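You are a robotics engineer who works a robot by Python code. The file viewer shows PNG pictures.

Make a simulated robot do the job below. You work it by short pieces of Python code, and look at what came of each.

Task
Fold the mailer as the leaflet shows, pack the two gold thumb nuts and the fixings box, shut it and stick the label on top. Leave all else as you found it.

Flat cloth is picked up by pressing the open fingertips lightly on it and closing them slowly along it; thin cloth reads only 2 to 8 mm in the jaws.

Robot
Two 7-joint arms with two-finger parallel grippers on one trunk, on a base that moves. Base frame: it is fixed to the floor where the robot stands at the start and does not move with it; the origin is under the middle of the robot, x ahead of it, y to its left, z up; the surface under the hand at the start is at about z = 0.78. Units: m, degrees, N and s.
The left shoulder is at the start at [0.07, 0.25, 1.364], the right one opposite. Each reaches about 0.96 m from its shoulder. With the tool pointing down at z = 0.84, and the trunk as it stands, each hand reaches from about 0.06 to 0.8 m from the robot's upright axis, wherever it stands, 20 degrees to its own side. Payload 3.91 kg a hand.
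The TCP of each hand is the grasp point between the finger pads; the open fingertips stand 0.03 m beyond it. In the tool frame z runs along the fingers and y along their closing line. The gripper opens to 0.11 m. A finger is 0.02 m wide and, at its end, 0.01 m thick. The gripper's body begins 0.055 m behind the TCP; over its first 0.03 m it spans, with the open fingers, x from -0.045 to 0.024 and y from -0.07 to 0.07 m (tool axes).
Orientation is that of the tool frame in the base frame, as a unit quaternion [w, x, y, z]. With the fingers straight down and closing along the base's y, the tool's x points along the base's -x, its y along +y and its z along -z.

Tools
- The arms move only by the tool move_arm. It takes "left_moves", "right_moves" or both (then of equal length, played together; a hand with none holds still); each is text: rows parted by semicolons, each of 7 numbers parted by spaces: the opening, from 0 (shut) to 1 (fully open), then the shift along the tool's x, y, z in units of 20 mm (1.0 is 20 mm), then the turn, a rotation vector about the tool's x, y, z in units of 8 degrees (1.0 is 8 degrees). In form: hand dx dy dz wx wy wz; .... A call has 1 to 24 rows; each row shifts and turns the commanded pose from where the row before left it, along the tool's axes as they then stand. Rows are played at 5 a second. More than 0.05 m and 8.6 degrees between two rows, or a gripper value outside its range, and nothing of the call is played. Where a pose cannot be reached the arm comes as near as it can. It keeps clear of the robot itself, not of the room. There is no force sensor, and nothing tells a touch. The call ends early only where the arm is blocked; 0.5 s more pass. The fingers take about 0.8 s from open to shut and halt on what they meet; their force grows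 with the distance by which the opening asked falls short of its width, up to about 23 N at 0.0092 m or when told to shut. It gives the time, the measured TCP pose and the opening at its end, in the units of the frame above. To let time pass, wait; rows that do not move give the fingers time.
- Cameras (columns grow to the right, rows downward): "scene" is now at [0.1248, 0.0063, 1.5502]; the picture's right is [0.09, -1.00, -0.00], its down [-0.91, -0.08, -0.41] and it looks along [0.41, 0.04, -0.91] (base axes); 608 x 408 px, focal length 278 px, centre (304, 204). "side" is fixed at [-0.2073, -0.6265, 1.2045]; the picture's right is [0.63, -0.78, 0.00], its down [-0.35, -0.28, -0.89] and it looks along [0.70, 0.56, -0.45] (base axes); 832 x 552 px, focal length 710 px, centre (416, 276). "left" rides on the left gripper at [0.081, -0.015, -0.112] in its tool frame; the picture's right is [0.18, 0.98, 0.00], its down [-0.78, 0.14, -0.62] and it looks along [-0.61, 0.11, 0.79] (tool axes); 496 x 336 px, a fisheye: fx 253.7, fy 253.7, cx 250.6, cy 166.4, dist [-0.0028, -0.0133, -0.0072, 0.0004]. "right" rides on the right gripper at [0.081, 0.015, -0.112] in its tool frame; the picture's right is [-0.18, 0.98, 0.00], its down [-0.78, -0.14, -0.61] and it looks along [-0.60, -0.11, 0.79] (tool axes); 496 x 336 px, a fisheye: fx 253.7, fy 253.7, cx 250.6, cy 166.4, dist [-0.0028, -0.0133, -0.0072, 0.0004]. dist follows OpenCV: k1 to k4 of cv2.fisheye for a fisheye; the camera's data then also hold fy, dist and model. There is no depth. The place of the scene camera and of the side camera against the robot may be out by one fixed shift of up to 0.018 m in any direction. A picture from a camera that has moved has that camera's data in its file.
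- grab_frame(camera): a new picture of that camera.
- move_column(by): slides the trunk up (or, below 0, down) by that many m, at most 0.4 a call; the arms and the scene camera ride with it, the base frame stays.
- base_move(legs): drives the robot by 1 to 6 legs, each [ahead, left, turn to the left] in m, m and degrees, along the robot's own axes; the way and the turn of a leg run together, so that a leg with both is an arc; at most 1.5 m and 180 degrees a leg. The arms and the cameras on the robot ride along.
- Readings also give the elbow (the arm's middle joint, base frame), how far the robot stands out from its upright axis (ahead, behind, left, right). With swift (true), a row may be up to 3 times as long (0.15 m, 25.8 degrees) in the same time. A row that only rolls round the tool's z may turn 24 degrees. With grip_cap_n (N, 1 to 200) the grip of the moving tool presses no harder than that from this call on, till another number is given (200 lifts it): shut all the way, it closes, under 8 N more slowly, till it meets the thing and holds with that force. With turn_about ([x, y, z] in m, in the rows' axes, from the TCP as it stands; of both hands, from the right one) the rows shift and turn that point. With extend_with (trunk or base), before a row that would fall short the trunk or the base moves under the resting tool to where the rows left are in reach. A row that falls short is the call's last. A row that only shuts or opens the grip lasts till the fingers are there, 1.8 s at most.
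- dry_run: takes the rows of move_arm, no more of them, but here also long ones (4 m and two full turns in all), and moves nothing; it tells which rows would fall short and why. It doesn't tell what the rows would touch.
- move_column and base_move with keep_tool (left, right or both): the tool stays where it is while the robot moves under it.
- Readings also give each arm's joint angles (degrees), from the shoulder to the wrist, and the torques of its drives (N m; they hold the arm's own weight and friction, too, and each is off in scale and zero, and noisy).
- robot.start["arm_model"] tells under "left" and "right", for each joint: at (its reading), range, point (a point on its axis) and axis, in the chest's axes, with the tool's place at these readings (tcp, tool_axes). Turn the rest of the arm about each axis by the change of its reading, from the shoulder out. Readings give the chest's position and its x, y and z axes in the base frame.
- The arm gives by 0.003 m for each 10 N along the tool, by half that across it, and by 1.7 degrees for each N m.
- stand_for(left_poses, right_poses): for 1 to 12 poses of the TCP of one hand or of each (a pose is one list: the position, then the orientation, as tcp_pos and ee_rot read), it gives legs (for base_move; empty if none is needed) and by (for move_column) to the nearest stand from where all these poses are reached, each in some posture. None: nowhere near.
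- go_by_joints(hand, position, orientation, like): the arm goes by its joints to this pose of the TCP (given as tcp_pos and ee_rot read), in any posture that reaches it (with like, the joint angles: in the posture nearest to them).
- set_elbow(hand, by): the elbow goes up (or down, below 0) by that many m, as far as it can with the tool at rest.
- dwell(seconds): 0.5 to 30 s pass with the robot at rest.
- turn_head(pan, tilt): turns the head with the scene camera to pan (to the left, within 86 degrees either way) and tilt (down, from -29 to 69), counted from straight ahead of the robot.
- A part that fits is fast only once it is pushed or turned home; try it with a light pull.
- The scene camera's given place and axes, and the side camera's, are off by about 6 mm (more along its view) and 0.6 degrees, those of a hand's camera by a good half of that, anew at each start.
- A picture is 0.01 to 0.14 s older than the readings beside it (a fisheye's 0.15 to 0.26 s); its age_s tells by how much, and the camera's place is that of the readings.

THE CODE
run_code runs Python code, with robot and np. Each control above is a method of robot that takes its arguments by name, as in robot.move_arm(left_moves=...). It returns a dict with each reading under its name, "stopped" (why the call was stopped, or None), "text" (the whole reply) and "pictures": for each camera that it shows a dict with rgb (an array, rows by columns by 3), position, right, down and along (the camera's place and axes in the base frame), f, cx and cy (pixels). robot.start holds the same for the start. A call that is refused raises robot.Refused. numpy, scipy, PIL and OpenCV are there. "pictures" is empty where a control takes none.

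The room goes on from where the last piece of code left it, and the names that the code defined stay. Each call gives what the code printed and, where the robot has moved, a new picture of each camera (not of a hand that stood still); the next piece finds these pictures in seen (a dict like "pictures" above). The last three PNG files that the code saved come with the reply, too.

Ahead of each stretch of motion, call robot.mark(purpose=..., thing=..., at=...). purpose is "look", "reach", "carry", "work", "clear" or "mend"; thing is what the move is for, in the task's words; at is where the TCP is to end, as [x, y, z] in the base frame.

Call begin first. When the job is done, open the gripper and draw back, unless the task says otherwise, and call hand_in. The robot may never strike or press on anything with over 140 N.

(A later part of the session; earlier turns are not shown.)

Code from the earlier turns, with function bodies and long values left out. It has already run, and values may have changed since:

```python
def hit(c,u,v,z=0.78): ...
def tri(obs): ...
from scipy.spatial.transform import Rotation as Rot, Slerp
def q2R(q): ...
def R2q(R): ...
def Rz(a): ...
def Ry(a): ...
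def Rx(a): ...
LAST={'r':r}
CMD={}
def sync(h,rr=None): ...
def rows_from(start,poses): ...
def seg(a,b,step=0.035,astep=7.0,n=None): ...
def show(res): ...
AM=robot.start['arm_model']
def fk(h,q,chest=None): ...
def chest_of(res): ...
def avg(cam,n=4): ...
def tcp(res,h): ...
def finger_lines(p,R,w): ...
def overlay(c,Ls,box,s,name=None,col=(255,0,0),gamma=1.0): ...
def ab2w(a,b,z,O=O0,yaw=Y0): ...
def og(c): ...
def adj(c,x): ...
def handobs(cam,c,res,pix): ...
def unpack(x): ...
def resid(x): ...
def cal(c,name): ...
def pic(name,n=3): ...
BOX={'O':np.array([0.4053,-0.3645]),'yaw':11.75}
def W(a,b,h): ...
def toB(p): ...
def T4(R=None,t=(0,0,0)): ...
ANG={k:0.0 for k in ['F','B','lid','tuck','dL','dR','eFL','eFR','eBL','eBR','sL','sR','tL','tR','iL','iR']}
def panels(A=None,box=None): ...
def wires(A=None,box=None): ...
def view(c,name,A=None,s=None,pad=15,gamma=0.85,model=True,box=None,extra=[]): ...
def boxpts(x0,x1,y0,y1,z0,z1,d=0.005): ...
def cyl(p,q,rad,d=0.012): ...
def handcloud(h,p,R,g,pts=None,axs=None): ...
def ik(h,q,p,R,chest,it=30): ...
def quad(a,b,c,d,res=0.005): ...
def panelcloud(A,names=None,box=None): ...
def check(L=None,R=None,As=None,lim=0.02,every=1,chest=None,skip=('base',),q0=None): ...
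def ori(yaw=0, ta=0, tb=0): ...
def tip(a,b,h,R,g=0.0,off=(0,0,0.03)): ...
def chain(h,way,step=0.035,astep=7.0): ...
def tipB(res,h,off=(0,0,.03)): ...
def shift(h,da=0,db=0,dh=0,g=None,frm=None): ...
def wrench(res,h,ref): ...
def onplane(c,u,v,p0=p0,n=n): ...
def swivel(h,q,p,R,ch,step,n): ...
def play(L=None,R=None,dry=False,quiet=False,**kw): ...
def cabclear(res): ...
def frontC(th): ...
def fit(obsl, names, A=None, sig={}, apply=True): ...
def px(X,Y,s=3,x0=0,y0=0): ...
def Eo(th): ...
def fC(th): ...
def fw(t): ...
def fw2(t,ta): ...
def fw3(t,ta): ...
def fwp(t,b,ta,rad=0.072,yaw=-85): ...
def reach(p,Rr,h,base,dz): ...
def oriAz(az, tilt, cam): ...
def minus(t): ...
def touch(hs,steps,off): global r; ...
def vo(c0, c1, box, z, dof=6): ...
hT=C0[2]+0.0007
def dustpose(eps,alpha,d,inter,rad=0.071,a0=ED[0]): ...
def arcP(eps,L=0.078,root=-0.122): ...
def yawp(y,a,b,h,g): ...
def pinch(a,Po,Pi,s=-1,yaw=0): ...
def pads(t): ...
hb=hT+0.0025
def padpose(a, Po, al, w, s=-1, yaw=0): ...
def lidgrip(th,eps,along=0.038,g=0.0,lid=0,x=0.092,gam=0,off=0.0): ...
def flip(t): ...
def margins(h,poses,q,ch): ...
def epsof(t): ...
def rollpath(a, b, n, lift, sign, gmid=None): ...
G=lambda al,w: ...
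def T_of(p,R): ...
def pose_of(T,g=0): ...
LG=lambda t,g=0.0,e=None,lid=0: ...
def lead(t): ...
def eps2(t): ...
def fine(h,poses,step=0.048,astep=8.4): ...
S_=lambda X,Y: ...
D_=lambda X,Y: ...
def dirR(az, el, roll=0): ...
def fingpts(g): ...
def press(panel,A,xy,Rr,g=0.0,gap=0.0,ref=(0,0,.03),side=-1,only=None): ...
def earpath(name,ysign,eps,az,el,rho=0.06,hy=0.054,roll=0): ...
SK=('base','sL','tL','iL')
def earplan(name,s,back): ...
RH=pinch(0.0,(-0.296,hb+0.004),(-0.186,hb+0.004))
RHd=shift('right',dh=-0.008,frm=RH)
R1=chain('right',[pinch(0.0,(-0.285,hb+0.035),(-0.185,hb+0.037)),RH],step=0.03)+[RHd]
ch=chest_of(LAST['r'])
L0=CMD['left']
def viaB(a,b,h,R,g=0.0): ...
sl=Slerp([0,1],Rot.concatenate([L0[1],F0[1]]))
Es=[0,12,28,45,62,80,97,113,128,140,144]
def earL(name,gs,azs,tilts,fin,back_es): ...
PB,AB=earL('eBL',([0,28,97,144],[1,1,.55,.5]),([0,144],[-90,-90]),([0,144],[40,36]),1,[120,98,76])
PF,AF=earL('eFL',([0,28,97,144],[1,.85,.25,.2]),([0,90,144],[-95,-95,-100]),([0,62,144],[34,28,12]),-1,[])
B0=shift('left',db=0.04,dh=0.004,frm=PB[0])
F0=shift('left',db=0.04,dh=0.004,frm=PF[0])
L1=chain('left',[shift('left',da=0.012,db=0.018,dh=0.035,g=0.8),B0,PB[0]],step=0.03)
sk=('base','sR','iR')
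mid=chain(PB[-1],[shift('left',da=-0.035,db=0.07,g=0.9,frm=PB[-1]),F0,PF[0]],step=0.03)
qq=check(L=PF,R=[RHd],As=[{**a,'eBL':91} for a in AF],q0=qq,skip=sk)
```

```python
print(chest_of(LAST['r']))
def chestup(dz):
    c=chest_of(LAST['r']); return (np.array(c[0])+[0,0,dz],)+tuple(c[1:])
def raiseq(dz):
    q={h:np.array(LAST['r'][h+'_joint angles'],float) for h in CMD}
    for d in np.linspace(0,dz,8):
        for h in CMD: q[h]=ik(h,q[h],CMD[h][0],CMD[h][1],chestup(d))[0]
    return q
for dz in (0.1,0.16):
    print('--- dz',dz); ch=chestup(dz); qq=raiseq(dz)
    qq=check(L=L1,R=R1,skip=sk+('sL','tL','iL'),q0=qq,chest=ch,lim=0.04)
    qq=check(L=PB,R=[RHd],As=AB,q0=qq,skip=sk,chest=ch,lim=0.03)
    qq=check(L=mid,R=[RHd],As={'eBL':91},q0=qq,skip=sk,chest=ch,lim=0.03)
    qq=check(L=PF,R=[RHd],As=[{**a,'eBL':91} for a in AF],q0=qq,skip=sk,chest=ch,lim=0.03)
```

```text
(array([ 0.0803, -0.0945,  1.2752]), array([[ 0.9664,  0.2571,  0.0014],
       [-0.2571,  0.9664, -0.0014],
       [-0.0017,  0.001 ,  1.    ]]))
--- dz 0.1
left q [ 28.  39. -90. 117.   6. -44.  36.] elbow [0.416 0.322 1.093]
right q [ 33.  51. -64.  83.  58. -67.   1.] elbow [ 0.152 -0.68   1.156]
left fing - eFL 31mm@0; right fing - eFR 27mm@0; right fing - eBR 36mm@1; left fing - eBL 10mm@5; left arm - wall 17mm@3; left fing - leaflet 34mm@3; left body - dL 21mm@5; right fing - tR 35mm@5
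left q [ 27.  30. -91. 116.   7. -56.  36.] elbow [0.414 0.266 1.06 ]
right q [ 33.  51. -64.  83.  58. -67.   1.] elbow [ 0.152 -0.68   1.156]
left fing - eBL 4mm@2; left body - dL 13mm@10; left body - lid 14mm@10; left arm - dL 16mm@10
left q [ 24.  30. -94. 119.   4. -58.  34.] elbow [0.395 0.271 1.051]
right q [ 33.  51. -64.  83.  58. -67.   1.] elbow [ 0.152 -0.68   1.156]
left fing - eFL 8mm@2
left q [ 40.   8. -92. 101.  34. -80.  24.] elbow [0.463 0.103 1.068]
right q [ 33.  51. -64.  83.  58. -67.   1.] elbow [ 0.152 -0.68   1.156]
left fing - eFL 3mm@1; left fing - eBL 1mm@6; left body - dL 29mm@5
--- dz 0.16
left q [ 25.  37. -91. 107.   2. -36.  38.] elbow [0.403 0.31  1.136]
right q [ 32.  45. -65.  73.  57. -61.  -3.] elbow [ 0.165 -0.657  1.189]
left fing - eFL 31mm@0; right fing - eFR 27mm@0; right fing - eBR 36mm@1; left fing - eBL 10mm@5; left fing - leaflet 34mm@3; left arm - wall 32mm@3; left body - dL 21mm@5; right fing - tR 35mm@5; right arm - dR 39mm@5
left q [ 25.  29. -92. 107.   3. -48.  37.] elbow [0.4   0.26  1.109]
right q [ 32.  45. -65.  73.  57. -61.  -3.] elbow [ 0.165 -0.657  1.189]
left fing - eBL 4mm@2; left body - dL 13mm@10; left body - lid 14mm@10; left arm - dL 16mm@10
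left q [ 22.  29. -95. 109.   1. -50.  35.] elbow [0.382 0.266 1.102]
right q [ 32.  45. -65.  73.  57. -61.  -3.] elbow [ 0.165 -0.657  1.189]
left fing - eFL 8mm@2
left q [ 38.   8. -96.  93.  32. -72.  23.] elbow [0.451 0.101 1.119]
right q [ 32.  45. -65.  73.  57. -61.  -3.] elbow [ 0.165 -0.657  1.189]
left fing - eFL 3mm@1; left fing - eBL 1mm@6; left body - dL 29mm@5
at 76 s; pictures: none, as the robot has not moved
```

```python
def ppose(s,u,h,lean,w,a=0.0,which='out'):
    # pad corner of the outer ('out') or inner ('in') finger at (u,h); lean>0: top of the hand leans away from the box
    t=np.radians(lean); d=np.array([np.cos(t),-np.sin(t)])  # inner->outer
    m=np.array([u,h])+(-1 if which=='out' else 1)*d*w/2
    return tip(a,s*m[0],m[1],ori(0,tb=-s*lean),w/0.11)
def wingA(s,ue=0.313,hT_=None,a=0.0):
    h0=hT if hT_ is None else hT_; hb_=h0+0.0025; S='L' if s>0 else 'R'
    root=ue-0.085; uB=ue-0.1805
    P=[];A=[]
    def add(p,phi,th): P.append(p); A.append({'s'+S:phi,'t'+S:th/2,'i'+S:th/2})
    l0=np.degrees(0.0028/0.11)
    add(ppose(s,ue+0.005,h0+0.004,l0,0.11,a),0,0)
    add(ppose(s,ue+0.005,h0-0.0032,l0,0.11,a),0,0)
    w=0.096
    add(ppose(s,ue+0.005-(0.11-w)/2,h0-0.0032,l0,w,a),0,0)
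    for e in (8,20,33):
        t=np.radians(e); Po=np.array([root+0.0815*np.cos(t),h0+0.0815*np.sin(t)])
        al=e
        for _ in range(10): al=np.degrees(np.arcsin((Po[1]-(hb_-0.003+0.009*np.sin(np.radians(max(al,0)))))/w))
        add(ppose(s,Po[0],Po[1],-al,w,a),0,e)
    for be,ln,ww in [(23,-18,w),(31,-10,w),(41,-2,w),(53,5,w),(66,10,w),(79,10,w),(91,10,0.08),(101,10,0.06),(108,10,0.045)]:
        t=np.radians(be); add(ppose(s,uB+0.168*np.cos(t),h0+0.001+0.168*np.sin(t),ln,ww,a),be-21,42)
    return P,A
WR,AR_=wingA(-1); WL,AL_=wingA(1)
for p in WR: print(pads(p),round(p[2],3))
LH=tip(-0.01,0.08,hb-0.004,oriAz(-90,0,'out'),0.55)
dz=0.15; ch=chestup(dz); qq=raiseq(dz)
qq=check(L=L1+PB+mid+PF+chain(PF[-1],[LH]),R=R1,q0=qq,chest=ch,every=100)
E4={'eBL':91,'eFL':91}
qq=check(L=[LH],R=WR,As=[{**a,**E4} for a in AR_],q0=qq,chest=ch,lim=0.03)
print(margins('right',WR,qq['right'],ch))
done={'sR':90,'tR':90,'iR':90,**E4}
RC=ppose(-1,0.134,0.015,0,0.01)
qq=check(L=chain(LH,[shift('left',dh=0.13,frm=LH),shift('left',dh=0.1,frm=WL[0]),WL[0]]),R=chain(WR[-1],[RC]),As=done,q0=qq,chest=ch,every=100)
qq=check(L=WL,R=[RC],As=[{**a,**done} for a in AL_],q0=qq,chest=ch,lim=0.03)
```

```text
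[array([ 0.    , -0.318 ,  0.0007]), array([ 0.    , -0.208 ,  0.0035])] 1.0
[array([ 0.    , -0.318 , -0.0065]), array([ 0.    , -0.208 , -0.0037])] 1.0
[array([ 0.    , -0.311 , -0.0065]), array([ 0.    , -0.215 , -0.0041])] 0.873
[array([-0.    , -0.3087,  0.008 ]), array([-0.    , -0.2133, -0.0028])] 0.873
[array([-0.    , -0.3046,  0.0246]), array([-0.    , -0.2122, -0.0014])] 0.873
[array([ 0.    , -0.2964,  0.0411]), array([ 0.    , -0.2096,  0.    ])] 0.873
[array([-0.    , -0.2871,  0.0633]), array([-0.    , -0.1958,  0.0337])] 0.873
[array([-0.    , -0.2765,  0.0842]), array([ 0.    , -0.182 ,  0.0676])] 0.873
[array([ 0.    , -0.2593,  0.1079]), array([ 0.    , -0.1633,  0.1046])] 0.873
[array([-0.    , -0.2336,  0.1319]), array([ 0.    , -0.138 ,  0.1402])] 0.873
[array([ 0.    , -0.2008,  0.1512]), array([ 0.    , -0.1063,  0.1678])] 0.873
[array([ 0.    , -0.1646,  0.1626]), array([ 0.    , -0.07  ,  0.1793])] 0.873
[array([ 0.    , -0.1296,  0.1657]), array([-0.    , -0.0508,  0.1796])] 0.727
[array([ 0.    , -0.1004,  0.1626]), array([ 0.    , -0.0414,  0.173 ])] 0.545
[array([ 0.    , -0.0806,  0.1575]), array([ 0.    , -0.0363,  0.1653])] 0.409
left q [ 36.   1. -94.  77.  37. -76.  25.] elbow [0.43  0.057 1.101]
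right q [ 32.  46. -65.  75.  57. -62.  -2.] elbow [ 0.163 -0.661  1.183]
left fing - sL 10mm@0; left fing - tL 10mm@0; left fing - iL 14mm@0; left body - F 18mm@39; left arm - dL 10mm@39; right fing - sR 1mm@39; right fing - iR 1mm@39
left q [ 36.   1. -94.  77.  37. -76.  25.] elbow [0.43  0.057 1.101]
right q [ 34.  52. -64. 113.  62. -79.  23.] elbow [ 0.15  -0.687  1.216]
left body - F 18mm@0; left body - eFL 25mm@0; left body - eBL 25mm@0; left arm - dL 10mm@0; right fing - sR 1mm@3; right fing - tR 6mm@2; right fing - iR 1mm@2; right fing - eFR 29mm@5; right body - eFR 14mm@5; right body - eBR 14mm@5; right arm - dR 25mm@5; HANDS Larm Rbody 26mm@14
(array([ 98.,  69.,  75.,  31.,  94.,  36., 149.]), np.float64(0.0001), array([ 35.,  52., -65., 113.,  63., -79.,  23.]), {'fing': np.float64(0.158), 'body': np.float64(0.236), 'cam': np.float64(0.294), 'arm': np.float64(0.321)})
left q [ 10.  24. -73. 105.  17. -83. 103.] elbow [0.317 0.254 1.061]
right q [ 30.  46. -69.  91.  48. -67.  16.] elbow [ 0.155 -0.657  1.176]
left arm - dL 20mm@0; left fing - sL 4mm@19; left fing - tL 13mm@19; left fing - iL 5mm@19; right fing - eFR 4mm@19; right fing - eBR 5mm@19; right fing - sR 2mm@19; right fing - tR 2mm@19; right fing - iR 2mm@19; right body - eFR 16mm@19; right body - eBR 13mm@19; right body - sR 12mm@19; right body - tR 12mm@19; right body - iR 12mm@19
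left q [ 24.   2. -68. 102.  22. -98. 104.] elbow [0.372 0.08  1.064]
right q [ 30.  46. -69.  91.  48. -67.  16.] elbow [ 0.155 -0.657  1.176]
left fing - sL 1mm@3; left fing - tL 6mm@2; left fing - iL 1mm@2; right fing - eFR 4mm@0; right fing - eBR 5mm@0; right fing - sR 2mm@0; right fing - tR 2mm@0; right fing - iR 2mm@0; right body - eFR 16mm@0; right body - eBR 13mm@0; right body - sR 12mm@0; right body - tR 12mm@0; right body - iR 12mm@0; left body - eFL 15mm@5; left body - eBL 14mm@5
at 76 s; pictures: none, as the robot has not moved
```

```python
Lup=shift('left',da=0.012,db=0.018,dh=0.04,g=0.8)
Rup=pinch(0.0,(-0.262,hb+0.045),(-0.19,hb+0.05))
robot.mark(purpose='reach',thing='mailer: back left corner tab',at=PB[0][0].tolist())
r=play(L=chain('left',[Lup],step=0.02),R=chain('right',[Rup],step=0.025))
r=robot.move_column(by=0.15,keep_tool='both'); LAST['r']=r; print(r['stopped'])
show(r)
```

```text
t 77.4 chest z 1.2745
left [ 0.3462 -0.1406  0.8487] err mm [-1.6  1.6  3.3] deg [ 0.1  0.1 -0.2] w 0.0876 q [25.9, 40.3, -89.0, 134.7, 5.1, -62.3, 36.2] elb [0.4084, 0.3327, 0.9875] tq [7.68, 4.43, 3.6, 7.69, -0.38, 0.47, 0.04]
right [ 0.4754 -0.591   0.8613] err mm [ 0.1 -0.9  1.1] deg [-0.2  0.1 -0.1] w 0.072 q [40.3, 60.8, -59.4, 101.6, 69.1, -80.2, 5.4] elb [0.1316, -0.7208, 1.1208] tq [16.73, 12.22, 12.49, 3.35, 0.49, 0.01, -0.32]
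None
t 80.2 chest z 1.4243
left [ 0.3454 -0.1419  0.8474] err mm [-2.4  0.3  2. ] deg [ 0.1  0.1 -0.2] w 0.0876 q [18.8, 36.9, -90.8, 111.4, -4.6, -42.4, 38.8] elb [0.3699, 0.3211, 1.1083] tq [6.99, 4.06, 3.37, 8.18, -0.29, 0.38, 0.03]
right [ 0.4756 -0.5904  0.8587] err mm [ 0.3 -0.3 -1.5] deg [-0.2  0.1 -0.1] w 0.072 q [33.1, 51.1, -64.1, 84.0, 62.0, -66.4, -0.5] elb [0.1526, -0.6806, 1.2069] tq [16.88, 12.69, 12.26, 3.56, 0.51, -0.39, -0.1]
at 80 s; pictures: scene, right, left, side
```

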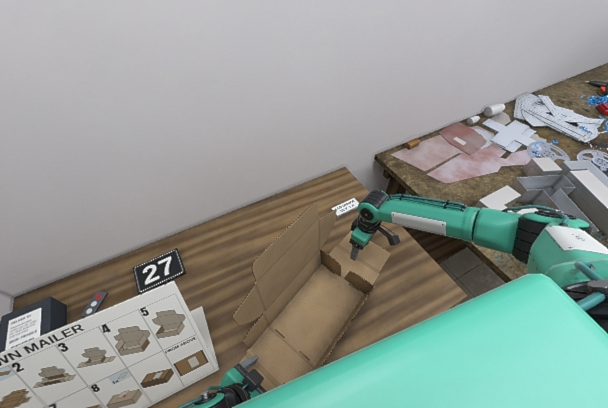

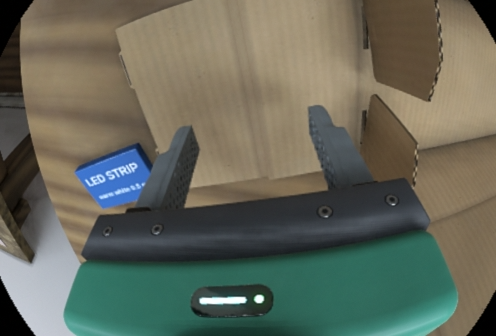

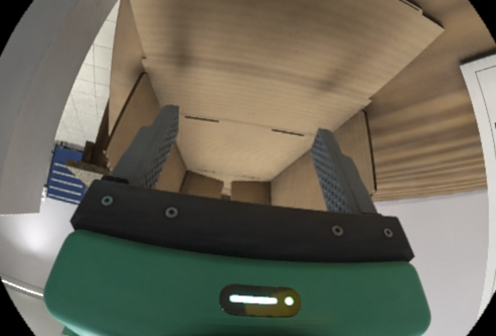

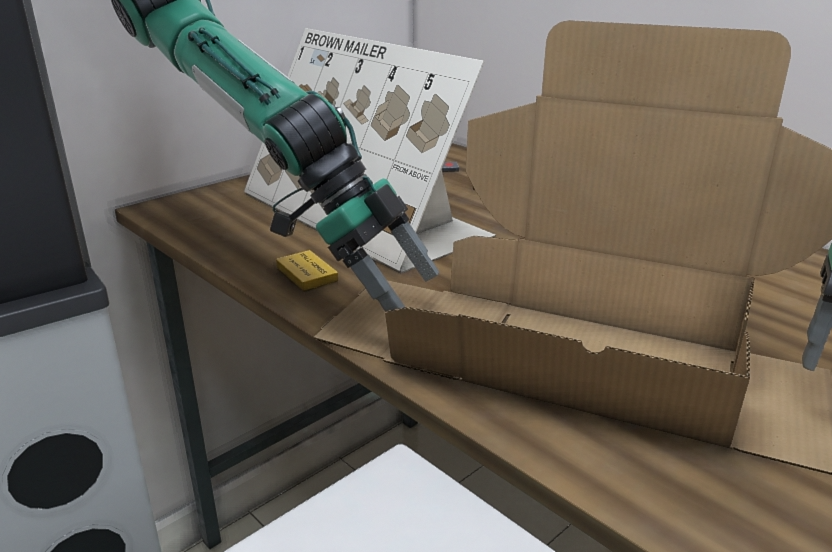

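```python
cd=pic('side'); cr=pic('right'); cl_=pic('left')
view(cd,'s1.png'); view(cr,'s2.png',box=(0,0,496,260),s=3); view(cl_,'s3.png',box=(0,0,496,260),s=3);
```

```text
s1.png box (299, 2, 832, 516) scale 2
s2.png box (0, 0, 496, 260) scale 3
s3.png box (0, 0, 496, 260) scale 3
at 80 s; pictures: s1.png, s2.png, s3.png
```

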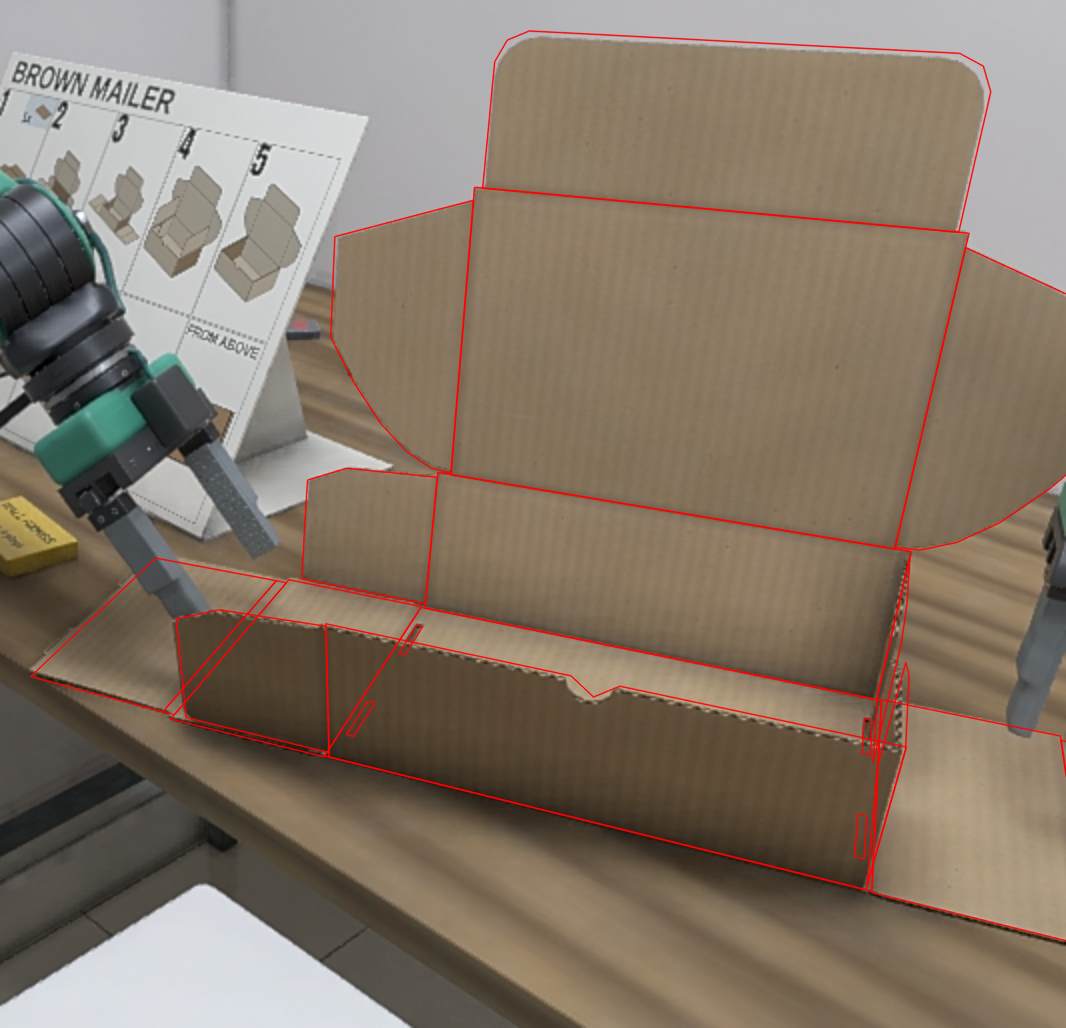

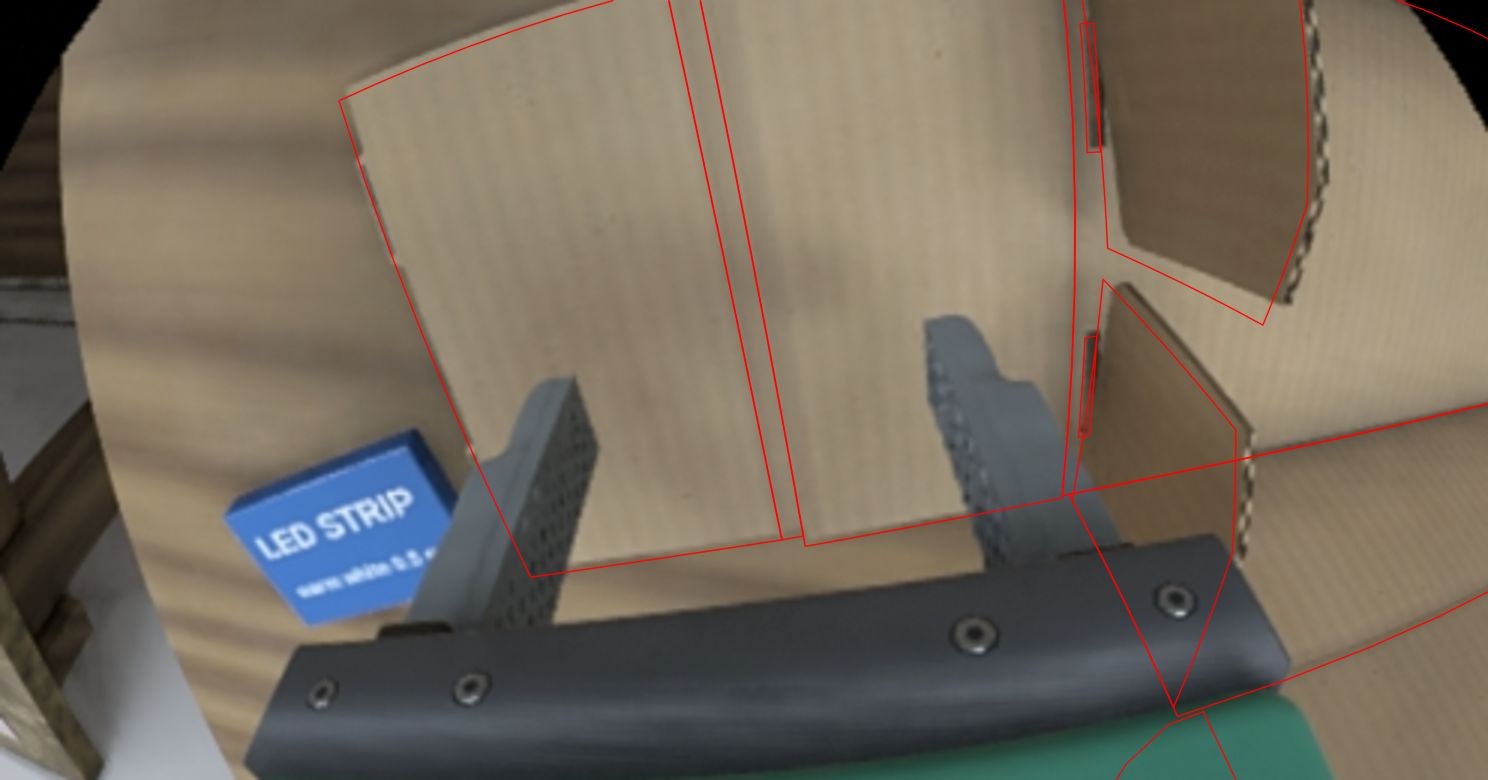

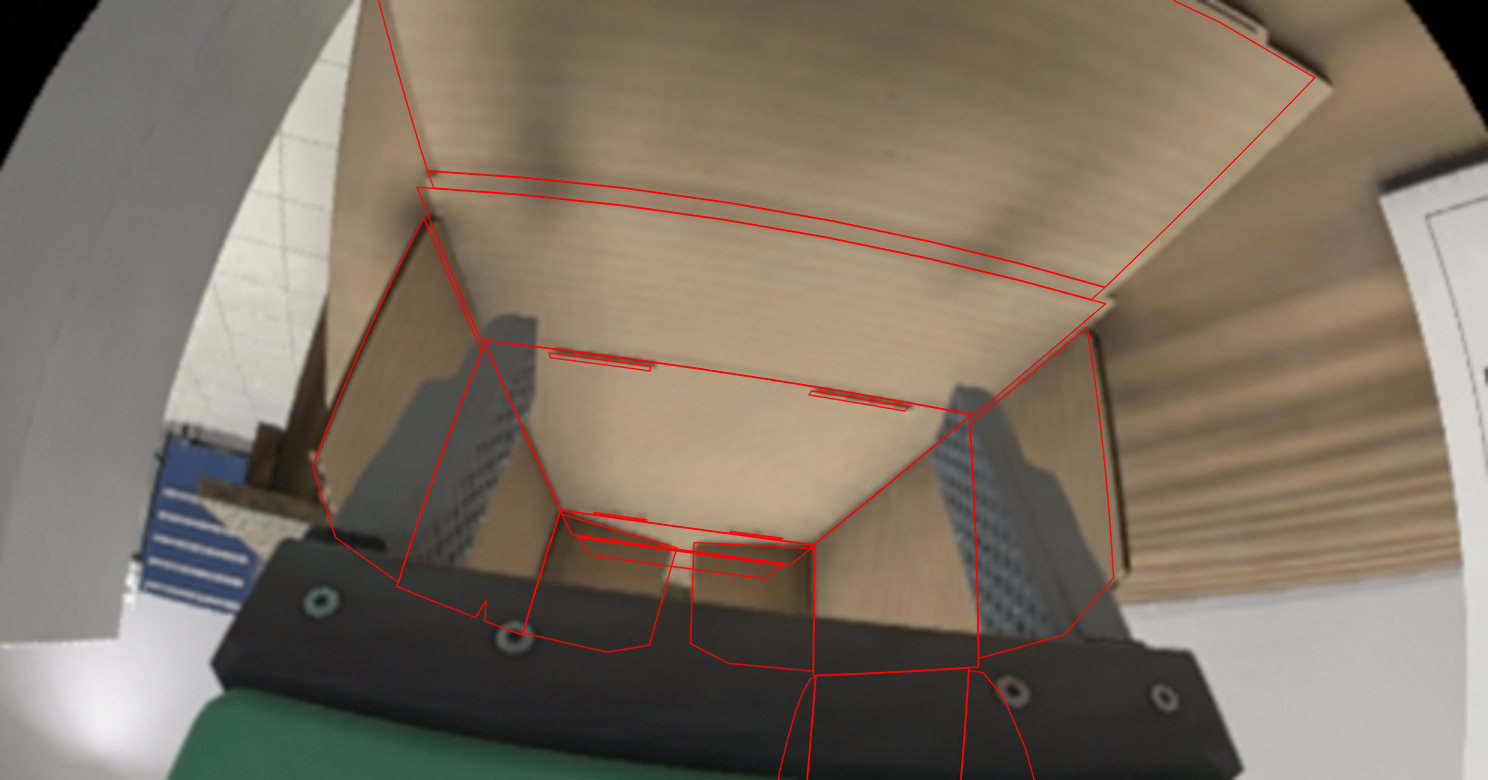

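```python
Es=[0,12,28,45,62,80,97,113,128,137,140]
PB,AB=earL('eBL',([0,28,97,144],[1,1,.52,.52]),([0,144],[-90,-90]),([0,144],[40,38]),1,[120,98,76])
B0=shift('left',db=0.04,dh=0.004,frm=PB[0])
L1=chain('left',[B0,PB[0]],step=0.025)
R1=chain('right',[RH],n:=0.025)+[RHd]
R1=[[p[0],p[1],1.0] for p in R1]; L1=[[p[0],p[1],1.0] for p in L1]
print(len(L1),len(R1))
robot.mark(purpose='reach',thing='mailer: back left corner tab, right hand holds the blank',at=PB[0][0].tolist())
r=play(L=L1,R=R1)
cl_=pic('left'); view(cl_,'s3.png',box=(0,0,496,260),s=3);
```

```text
5 3
t 81.6 chest z 1.4248
left [ 0.4028 -0.1507  0.8591] err mm [-0.4  1.3  2.2] deg [ 0.   0.  -0.1] w 0.1095 q [25.3, 37.5, -90.5, 109.4, 2.3, -38.3, 37.1] elb [0.4025, 0.3142, 1.128] tq [9.92, 4.26, 4.68, 7.32, -0.15, 0.35, -0.02]
right [ 0.4794 -0.6031  0.8135] err mm [ 0.6 -0.5  4.7] deg [ 0.1  0.  -0.2] w 0.1095 q [31.9, 47.0, -65.2, 76.1, 57.0, -61.9, -1.4] elb [0.1655, -0.6633, 1.1894] tq [13.07, 9.75, 7.95, 0.62, 0.43, 0.12, -0.22]
s3.png box (0, 0, 496, 260) scale 3
at 82 s; pictures: scene, right, left, side, s3.png
```

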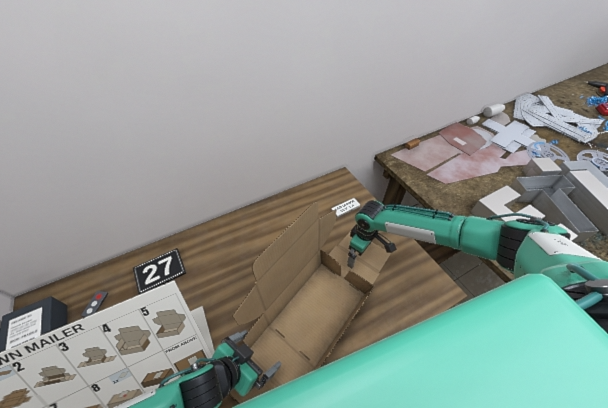

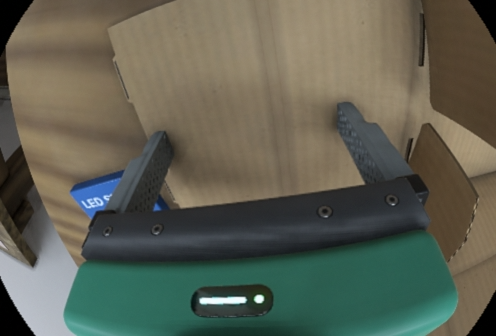

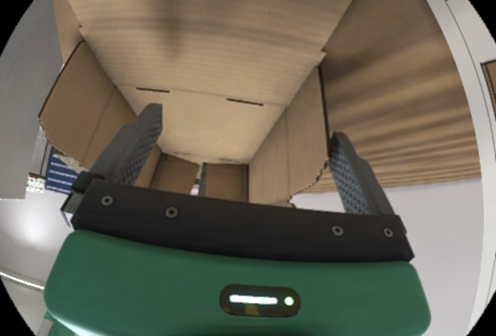

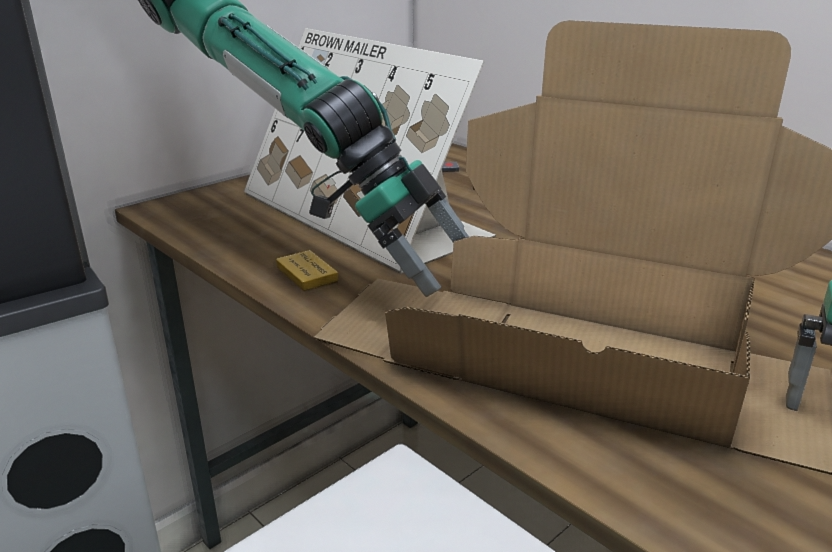

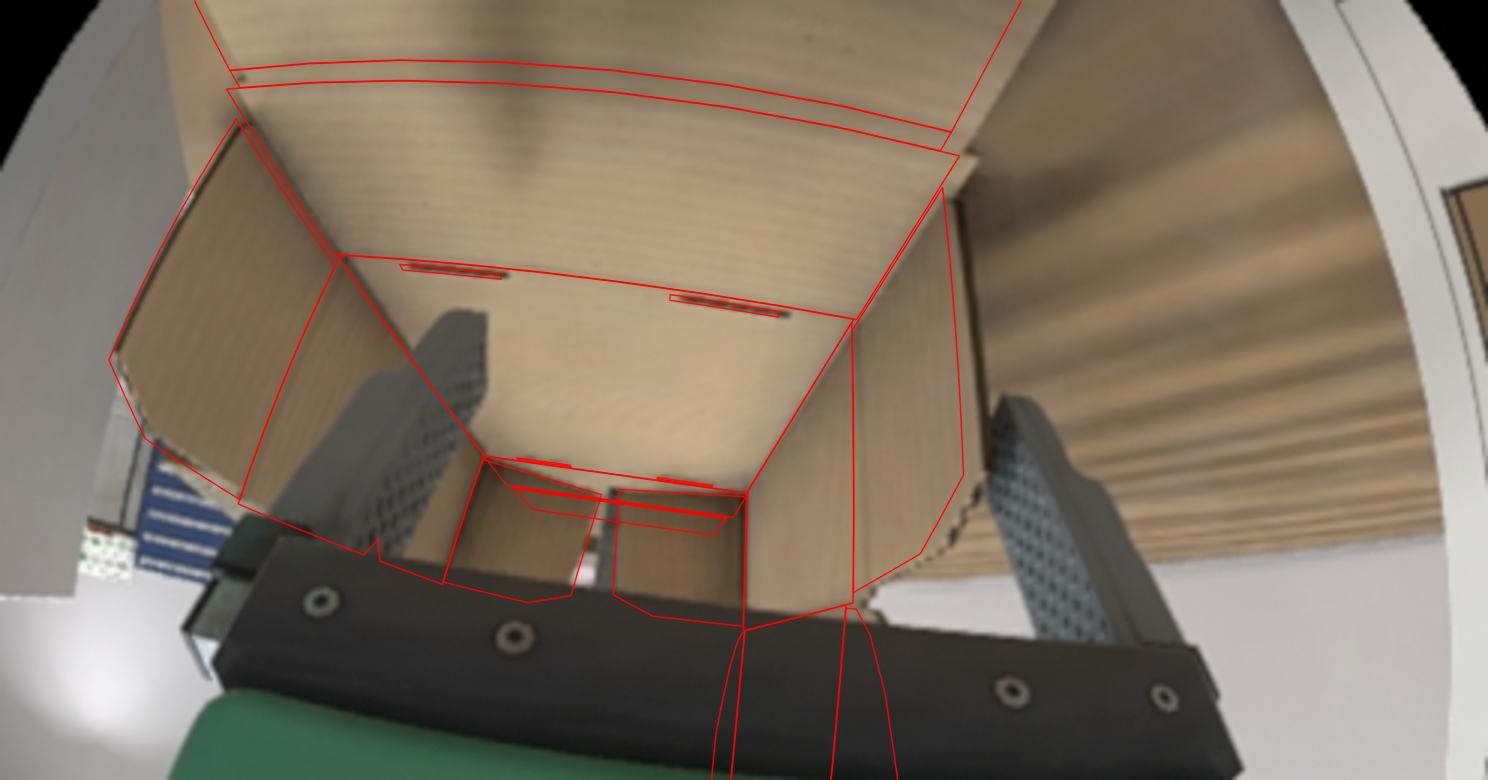

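```python
robot.mark(purpose='work',thing='mailer: fold back left corner tab in',at=PB[10][0].tolist())
r=play(L=fine('left',PB[1:11]+[PB[10]]+PB[11:]))
cl_=pic('left'); view(cl_,'s3.png',A={'eBL':90},box=(0,0,496,260),s=3); cd=pic('side'); view(cd,'s1.png',A={'eBL':90});
```

```text
t 84.7 chest z 1.4244
left [ 0.3629 -0.1961  0.8666] err mm [-2.2  5.2  2.4] deg [-0.3  0.2  0.4] w 0.0574 q [22.7, 30.2, -90.1, 109.5, 1.0, -47.1, 37.2] elb [0.3913, 0.2737, 1.1011] tq [9.54, 1.07, 4.08, 7.67, -0.17, 0.52, 0.0]
right [ 0.4795 -0.603   0.8135] err mm [ 0.7 -0.4  4.7] deg [0. 0. 0.] w 0.1096 q [32.0, 47.0, -65.2, 76.1, 57.0, -61.9, -1.7] elb [0.1644, -0.6654, 1.1867] tq [13.97, 11.11, 7.7, 2.05, 0.42, 0.2, -0.13]
s3.png box (0, 0, 496, 260) scale 3
s1.png box (299, 2, 832, 516) scale 2
at 85 s; pictures: scene, left, side, s3.png, s1.png
```

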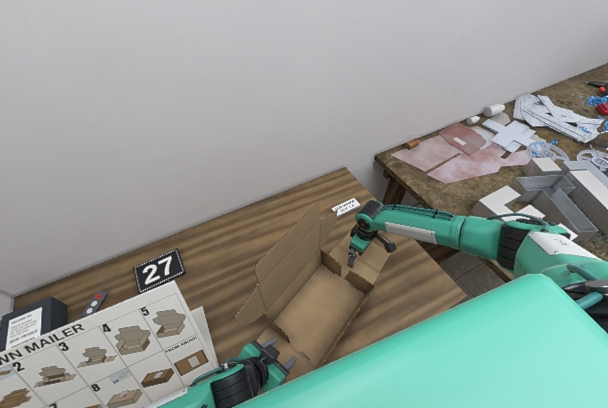

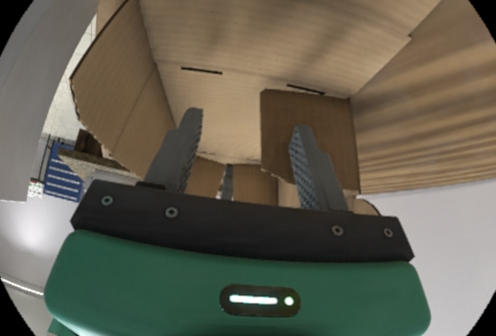

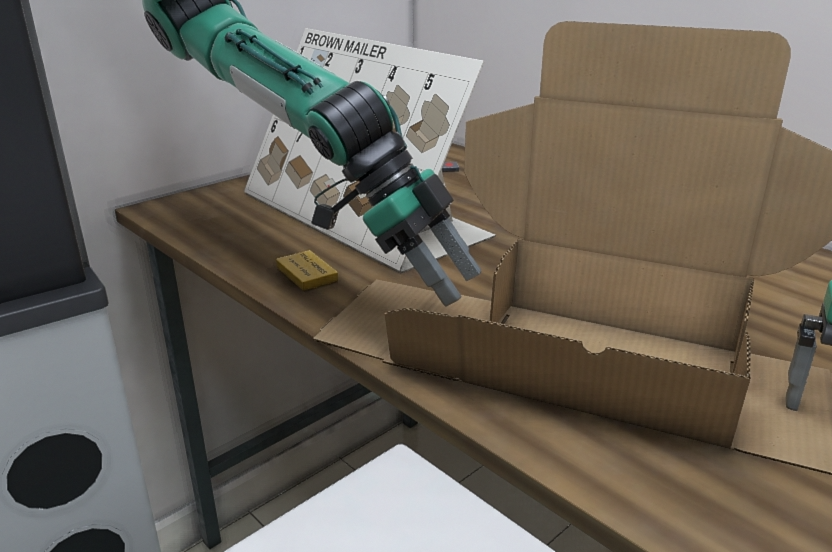

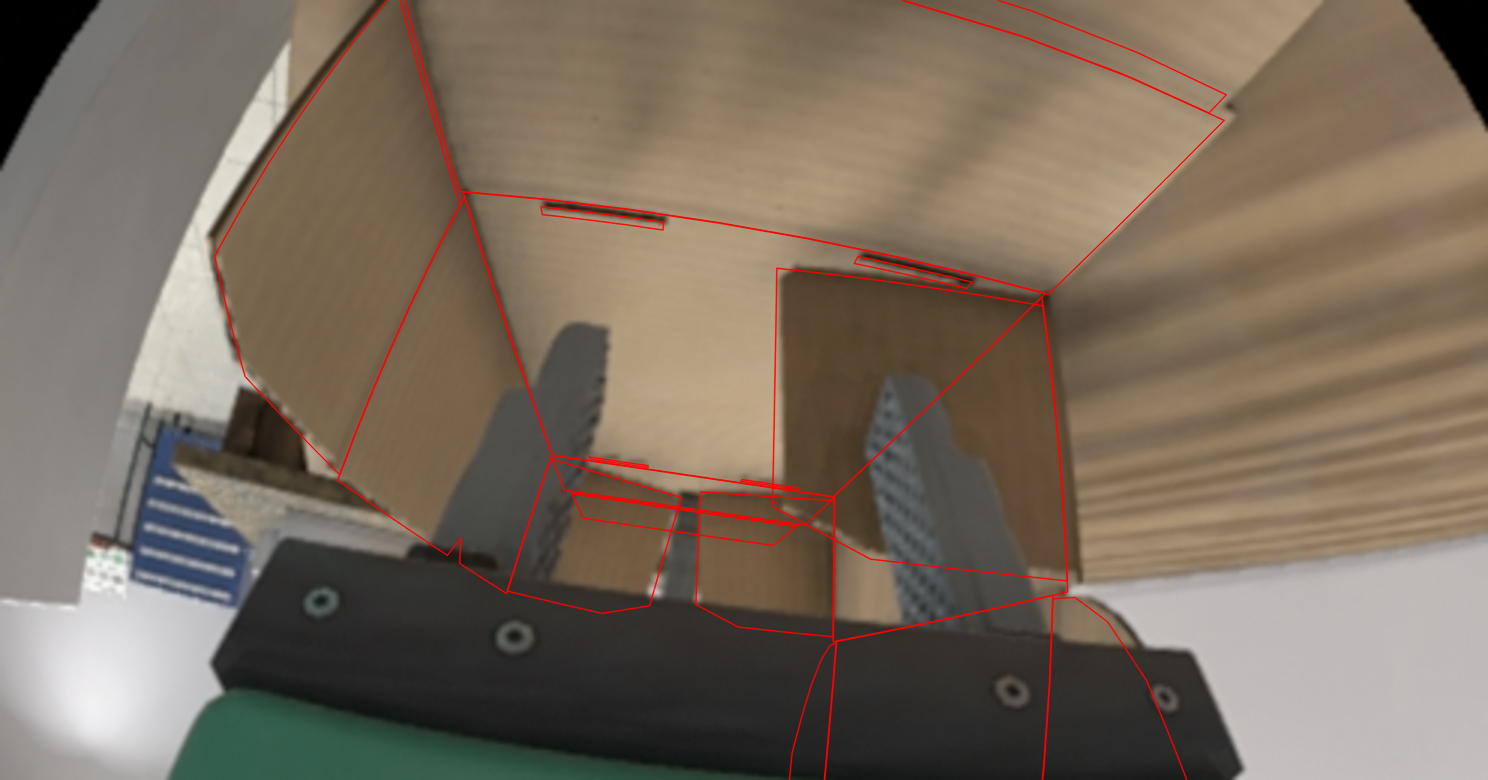

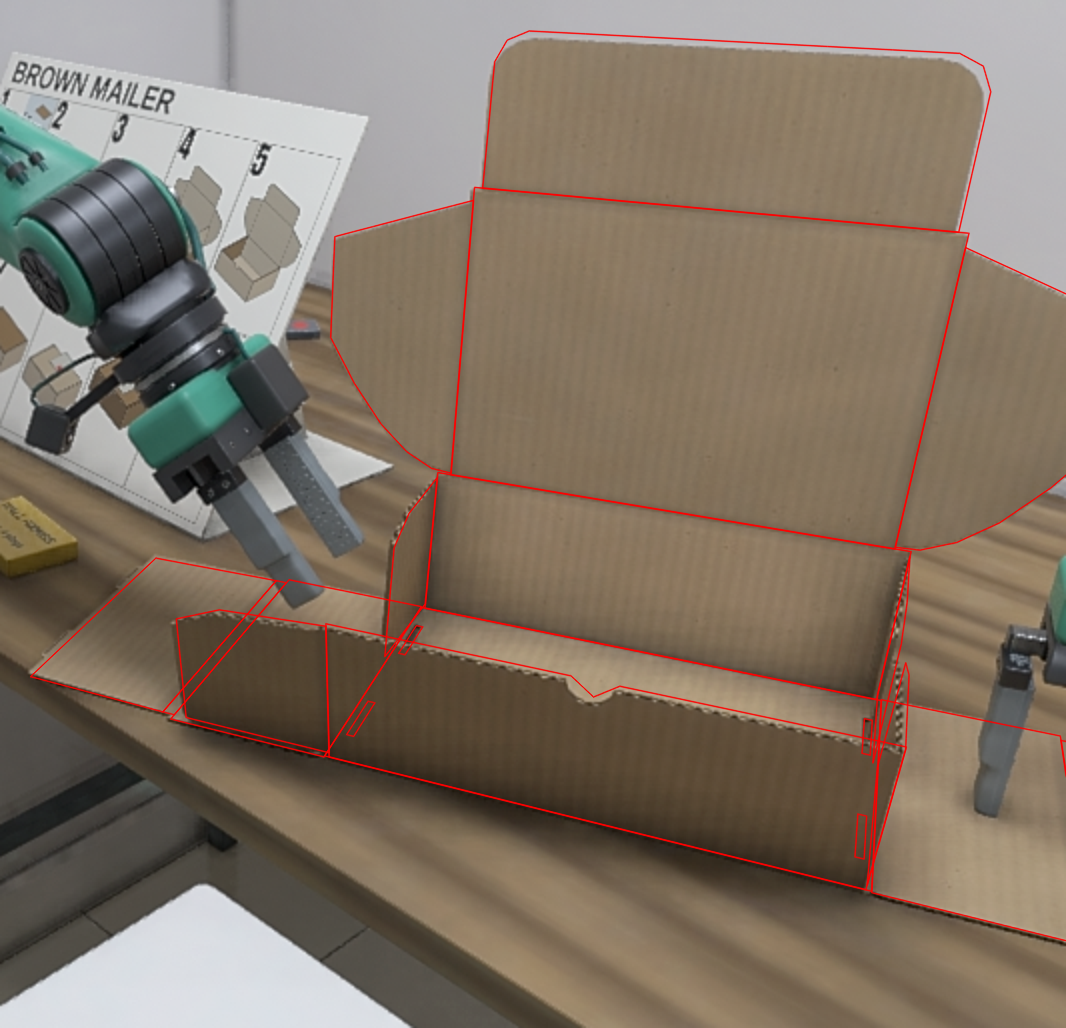

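```python
ANG['eBL']=90
BOX['O']=BOX['O']+np.array([-0.0006,0.0]); BOX['yaw']+=0.15
PF,AF=earL('eFL',([0,12,28,97,144],[1,1,.85,0,0]),([0,90,144],[-95,-95,-100]),([0,62,144],[34,28,12]),-1,[])
F0=shift('left',db=0.04,dh=0.004,frm=PF[0])
mid=chain('left',[shift('left',da=-0.02,db=0.065,dh=-0.002,g=0.85),F0,PF[0]],step=0.035)
LH=tip(-0.013,0.08,hb-0.006,oriAz(-90,0,'out'),0.55)
ex=[tip(-0.018,0.08,0.058,oriAz(-96,7,'out'),0),tip(-0.005,0.078,0.052,oriAz(-92,2,'out'),0),tip(-0.008,0.08,0.03,oriAz(-90,0,'out'),0.3),tip(-0.013,0.08,0.008,oriAz(-90,0,'out'),0.55),tip(-0.013,0.08,0.0,oriAz(-90,0,'out'),0.55),LH]
qq=check(L=mid,skip=sk); qq=check(L=PF,As=AF,q0=qq,skip=sk); qq=check(L=ex,As={'eFL':90},q0=qq,skip=sk)
robot.mark(purpose='work',thing='mailer: fold front left corner tab in',at=PF[10][0].tolist())
r=play(L=fine('left',mid+PF[1:11]+[PF[10]]+ex[:2]))
cd=pic('side'); view(cd,'s1.png',A={'eFL':90});
```

```text
left q [ 21.  29. -94. 111.   1. -52.  34.] elbow [0.378 0.269 1.089]
right q [ 32.  46. -65.  75.  57. -62.  -2.] elbow [ 0.163 -0.66   1.184]
left fing - eFL 10mm@4
left q [ 36.   8. -94.  96.  30. -74.  23.] elbow [0.44  0.109 1.1  ]
right q [ 32.  46. -65.  75.  57. -62.  -2.] elbow [ 0.163 -0.66   1.184]
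left fing - eFL 3mm@1; left fing - eBL 14mm@5
left q [ 34.   0. -92.  76.  35. -77.  24.] elbow [0.421 0.058 1.094]
right q [ 32.  46. -65.  75.  57. -62.  -2.] elbow [ 0.163 -0.66   1.184]
left arm - dL 13mm@5; left body - F 15mm@5
STOPPED stopped in row 12 (right hand): the arm was blocked; the commanded pose is now the measured one
time: 87.5
left_tcp_pos: [0.3507, -0.2171, 0.8735]
left_ee_rot: [0.156, 0.627, 0.752, -0.131]
left_grip_width: 0.0019
left_joint angles: [30.1, 22.8, -93.8, 108.7, 17.2, -63.7, 29.5]
left_joint torques: [10.45, -1.58, 4.7, 7.94, -0.02, 0.22, 0.07]
left_elbow: [0.426, 0.2135, 1.0979]
right_tcp_pos: [0.4809, -0.6027, 0.8146]
right_ee_rot: [-0.002, -0.134, 0.991, 0.001]
right_grip_width: 0.1101
right_joint angles: [32.0, 47.2, -65.1, 76.4, 57.1, -62.1, -1.4]
right_joint torques: [16.09, 12.18, 10.7, 2.47, 0.15, -0.17, -0.32]
right_elbow: [0.1589, -0.6637, 1.1874]
left joints allow a turn about the tool's z of: [260.0, -200.0]
trunk travel left (down, up): [-0.861, 0.079]
robot x, y, heading: [0.0782, -0.0928, -14.7]
stands out: [0.578, 0.29, 0.451, 0.612]
chest position: [0.0817, -0.0937, 1.4248]
chest axes: [[0.9663, -0.2573, -0.0026], [0.2573, 0.9663, 0.0001], [0.0025, -0.0007, 1.0]]
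head pan, tilt: [-21.9, 49.9]
stopped in row 12 (right hand): the arm was blocked; the commanded pose is now the measured one
t 87.5 chest z 1.4248
left [ 0.3507 -0.2171  0.8735] err mm [0. 0. 0.] deg [0. 0. 0.] w 0.0019 q [30.1, 22.8, -93.8, 108.7, 17.2, -63.7, 29.5] elb [0.426, 0.2135, 1.0979] tq [10.45, -1.58, 4.7, 7.94, -0.02, 0.22, 0.07]
right [ 0.4809 -0.6027  0.8146] err mm [ 2.1 -0.1  5.8] deg [ 0.1  0.2 -0.2] w 0.1101 q [32.0, 47.2, -65.1, 76.4, 57.1, -62.1, -1.4] elb [0.1589, -0.6637, 1.1874] tq [16.09, 12.18, 10.7, 2.47, 0.15, -0.17, -0.32]
s1.png box (298, 2, 832, 515) scale 2
at 88 s; pictures: scene, left, side, s1.png
```

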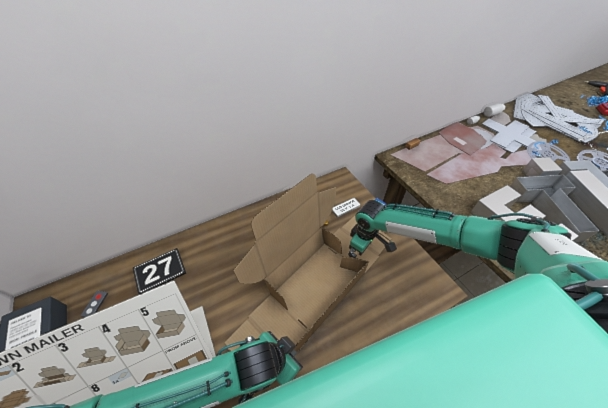

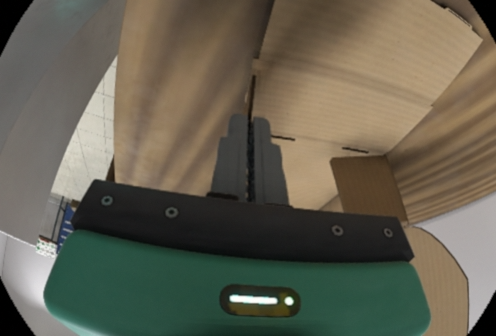

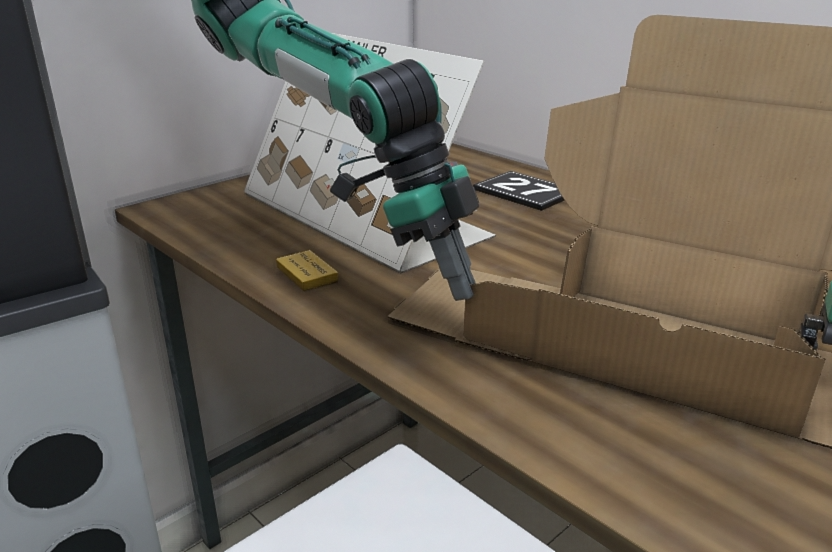

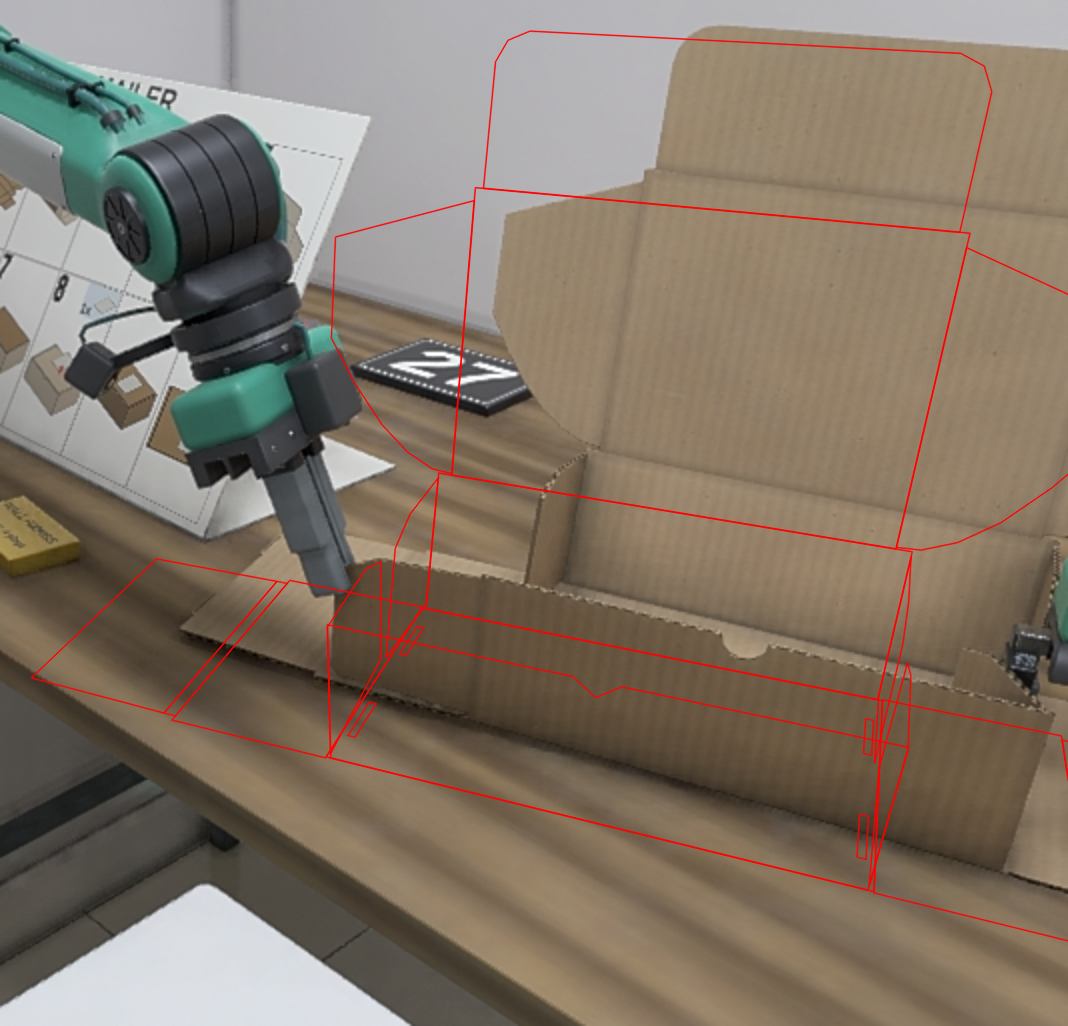

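```python
sync('right'); print(CMD)
cs=pic('scene'); cr=pic('right'); cl_=pic('left')
view(cs,'s1.png',box=(200,150,440,400),s=5,model=False); view(cr,'s2.png',box=(0,0,496,336),s=3,model=False); view(cl_,'s3.png',box=(0,0,496,260),s=3,model=False);
```

```text
{'left': [array([ 0.3507, -0.2171,  0.8735]), Rotation.from_matrix(array([[-0.16517853,  0.98375211,  0.07034086],
                            [ 0.90201874,  0.17952666, -0.39259696],
                            [-0.39884615, -0.00139982, -0.91701679]])), np.float64(0.0)], 'right': [array([ 0.4809, -0.6027,  0.8146]), Rotation.from_matrix(array([[-0.96408151, -0.26557285, -0.00423182],
                            [-0.26558085,  0.96408751,  0.00144594],
                            [ 0.00369584,  0.00251789, -0.99999   ]])), 1.0]}
s1.png box (200, 150, 440, 400) scale 5
s2.png box (0, 0, 496, 336) scale 3
s3.png box (0, 0, 496, 260) scale 3
at 88 s; pictures: s1.png, s2.png, s3.png
```

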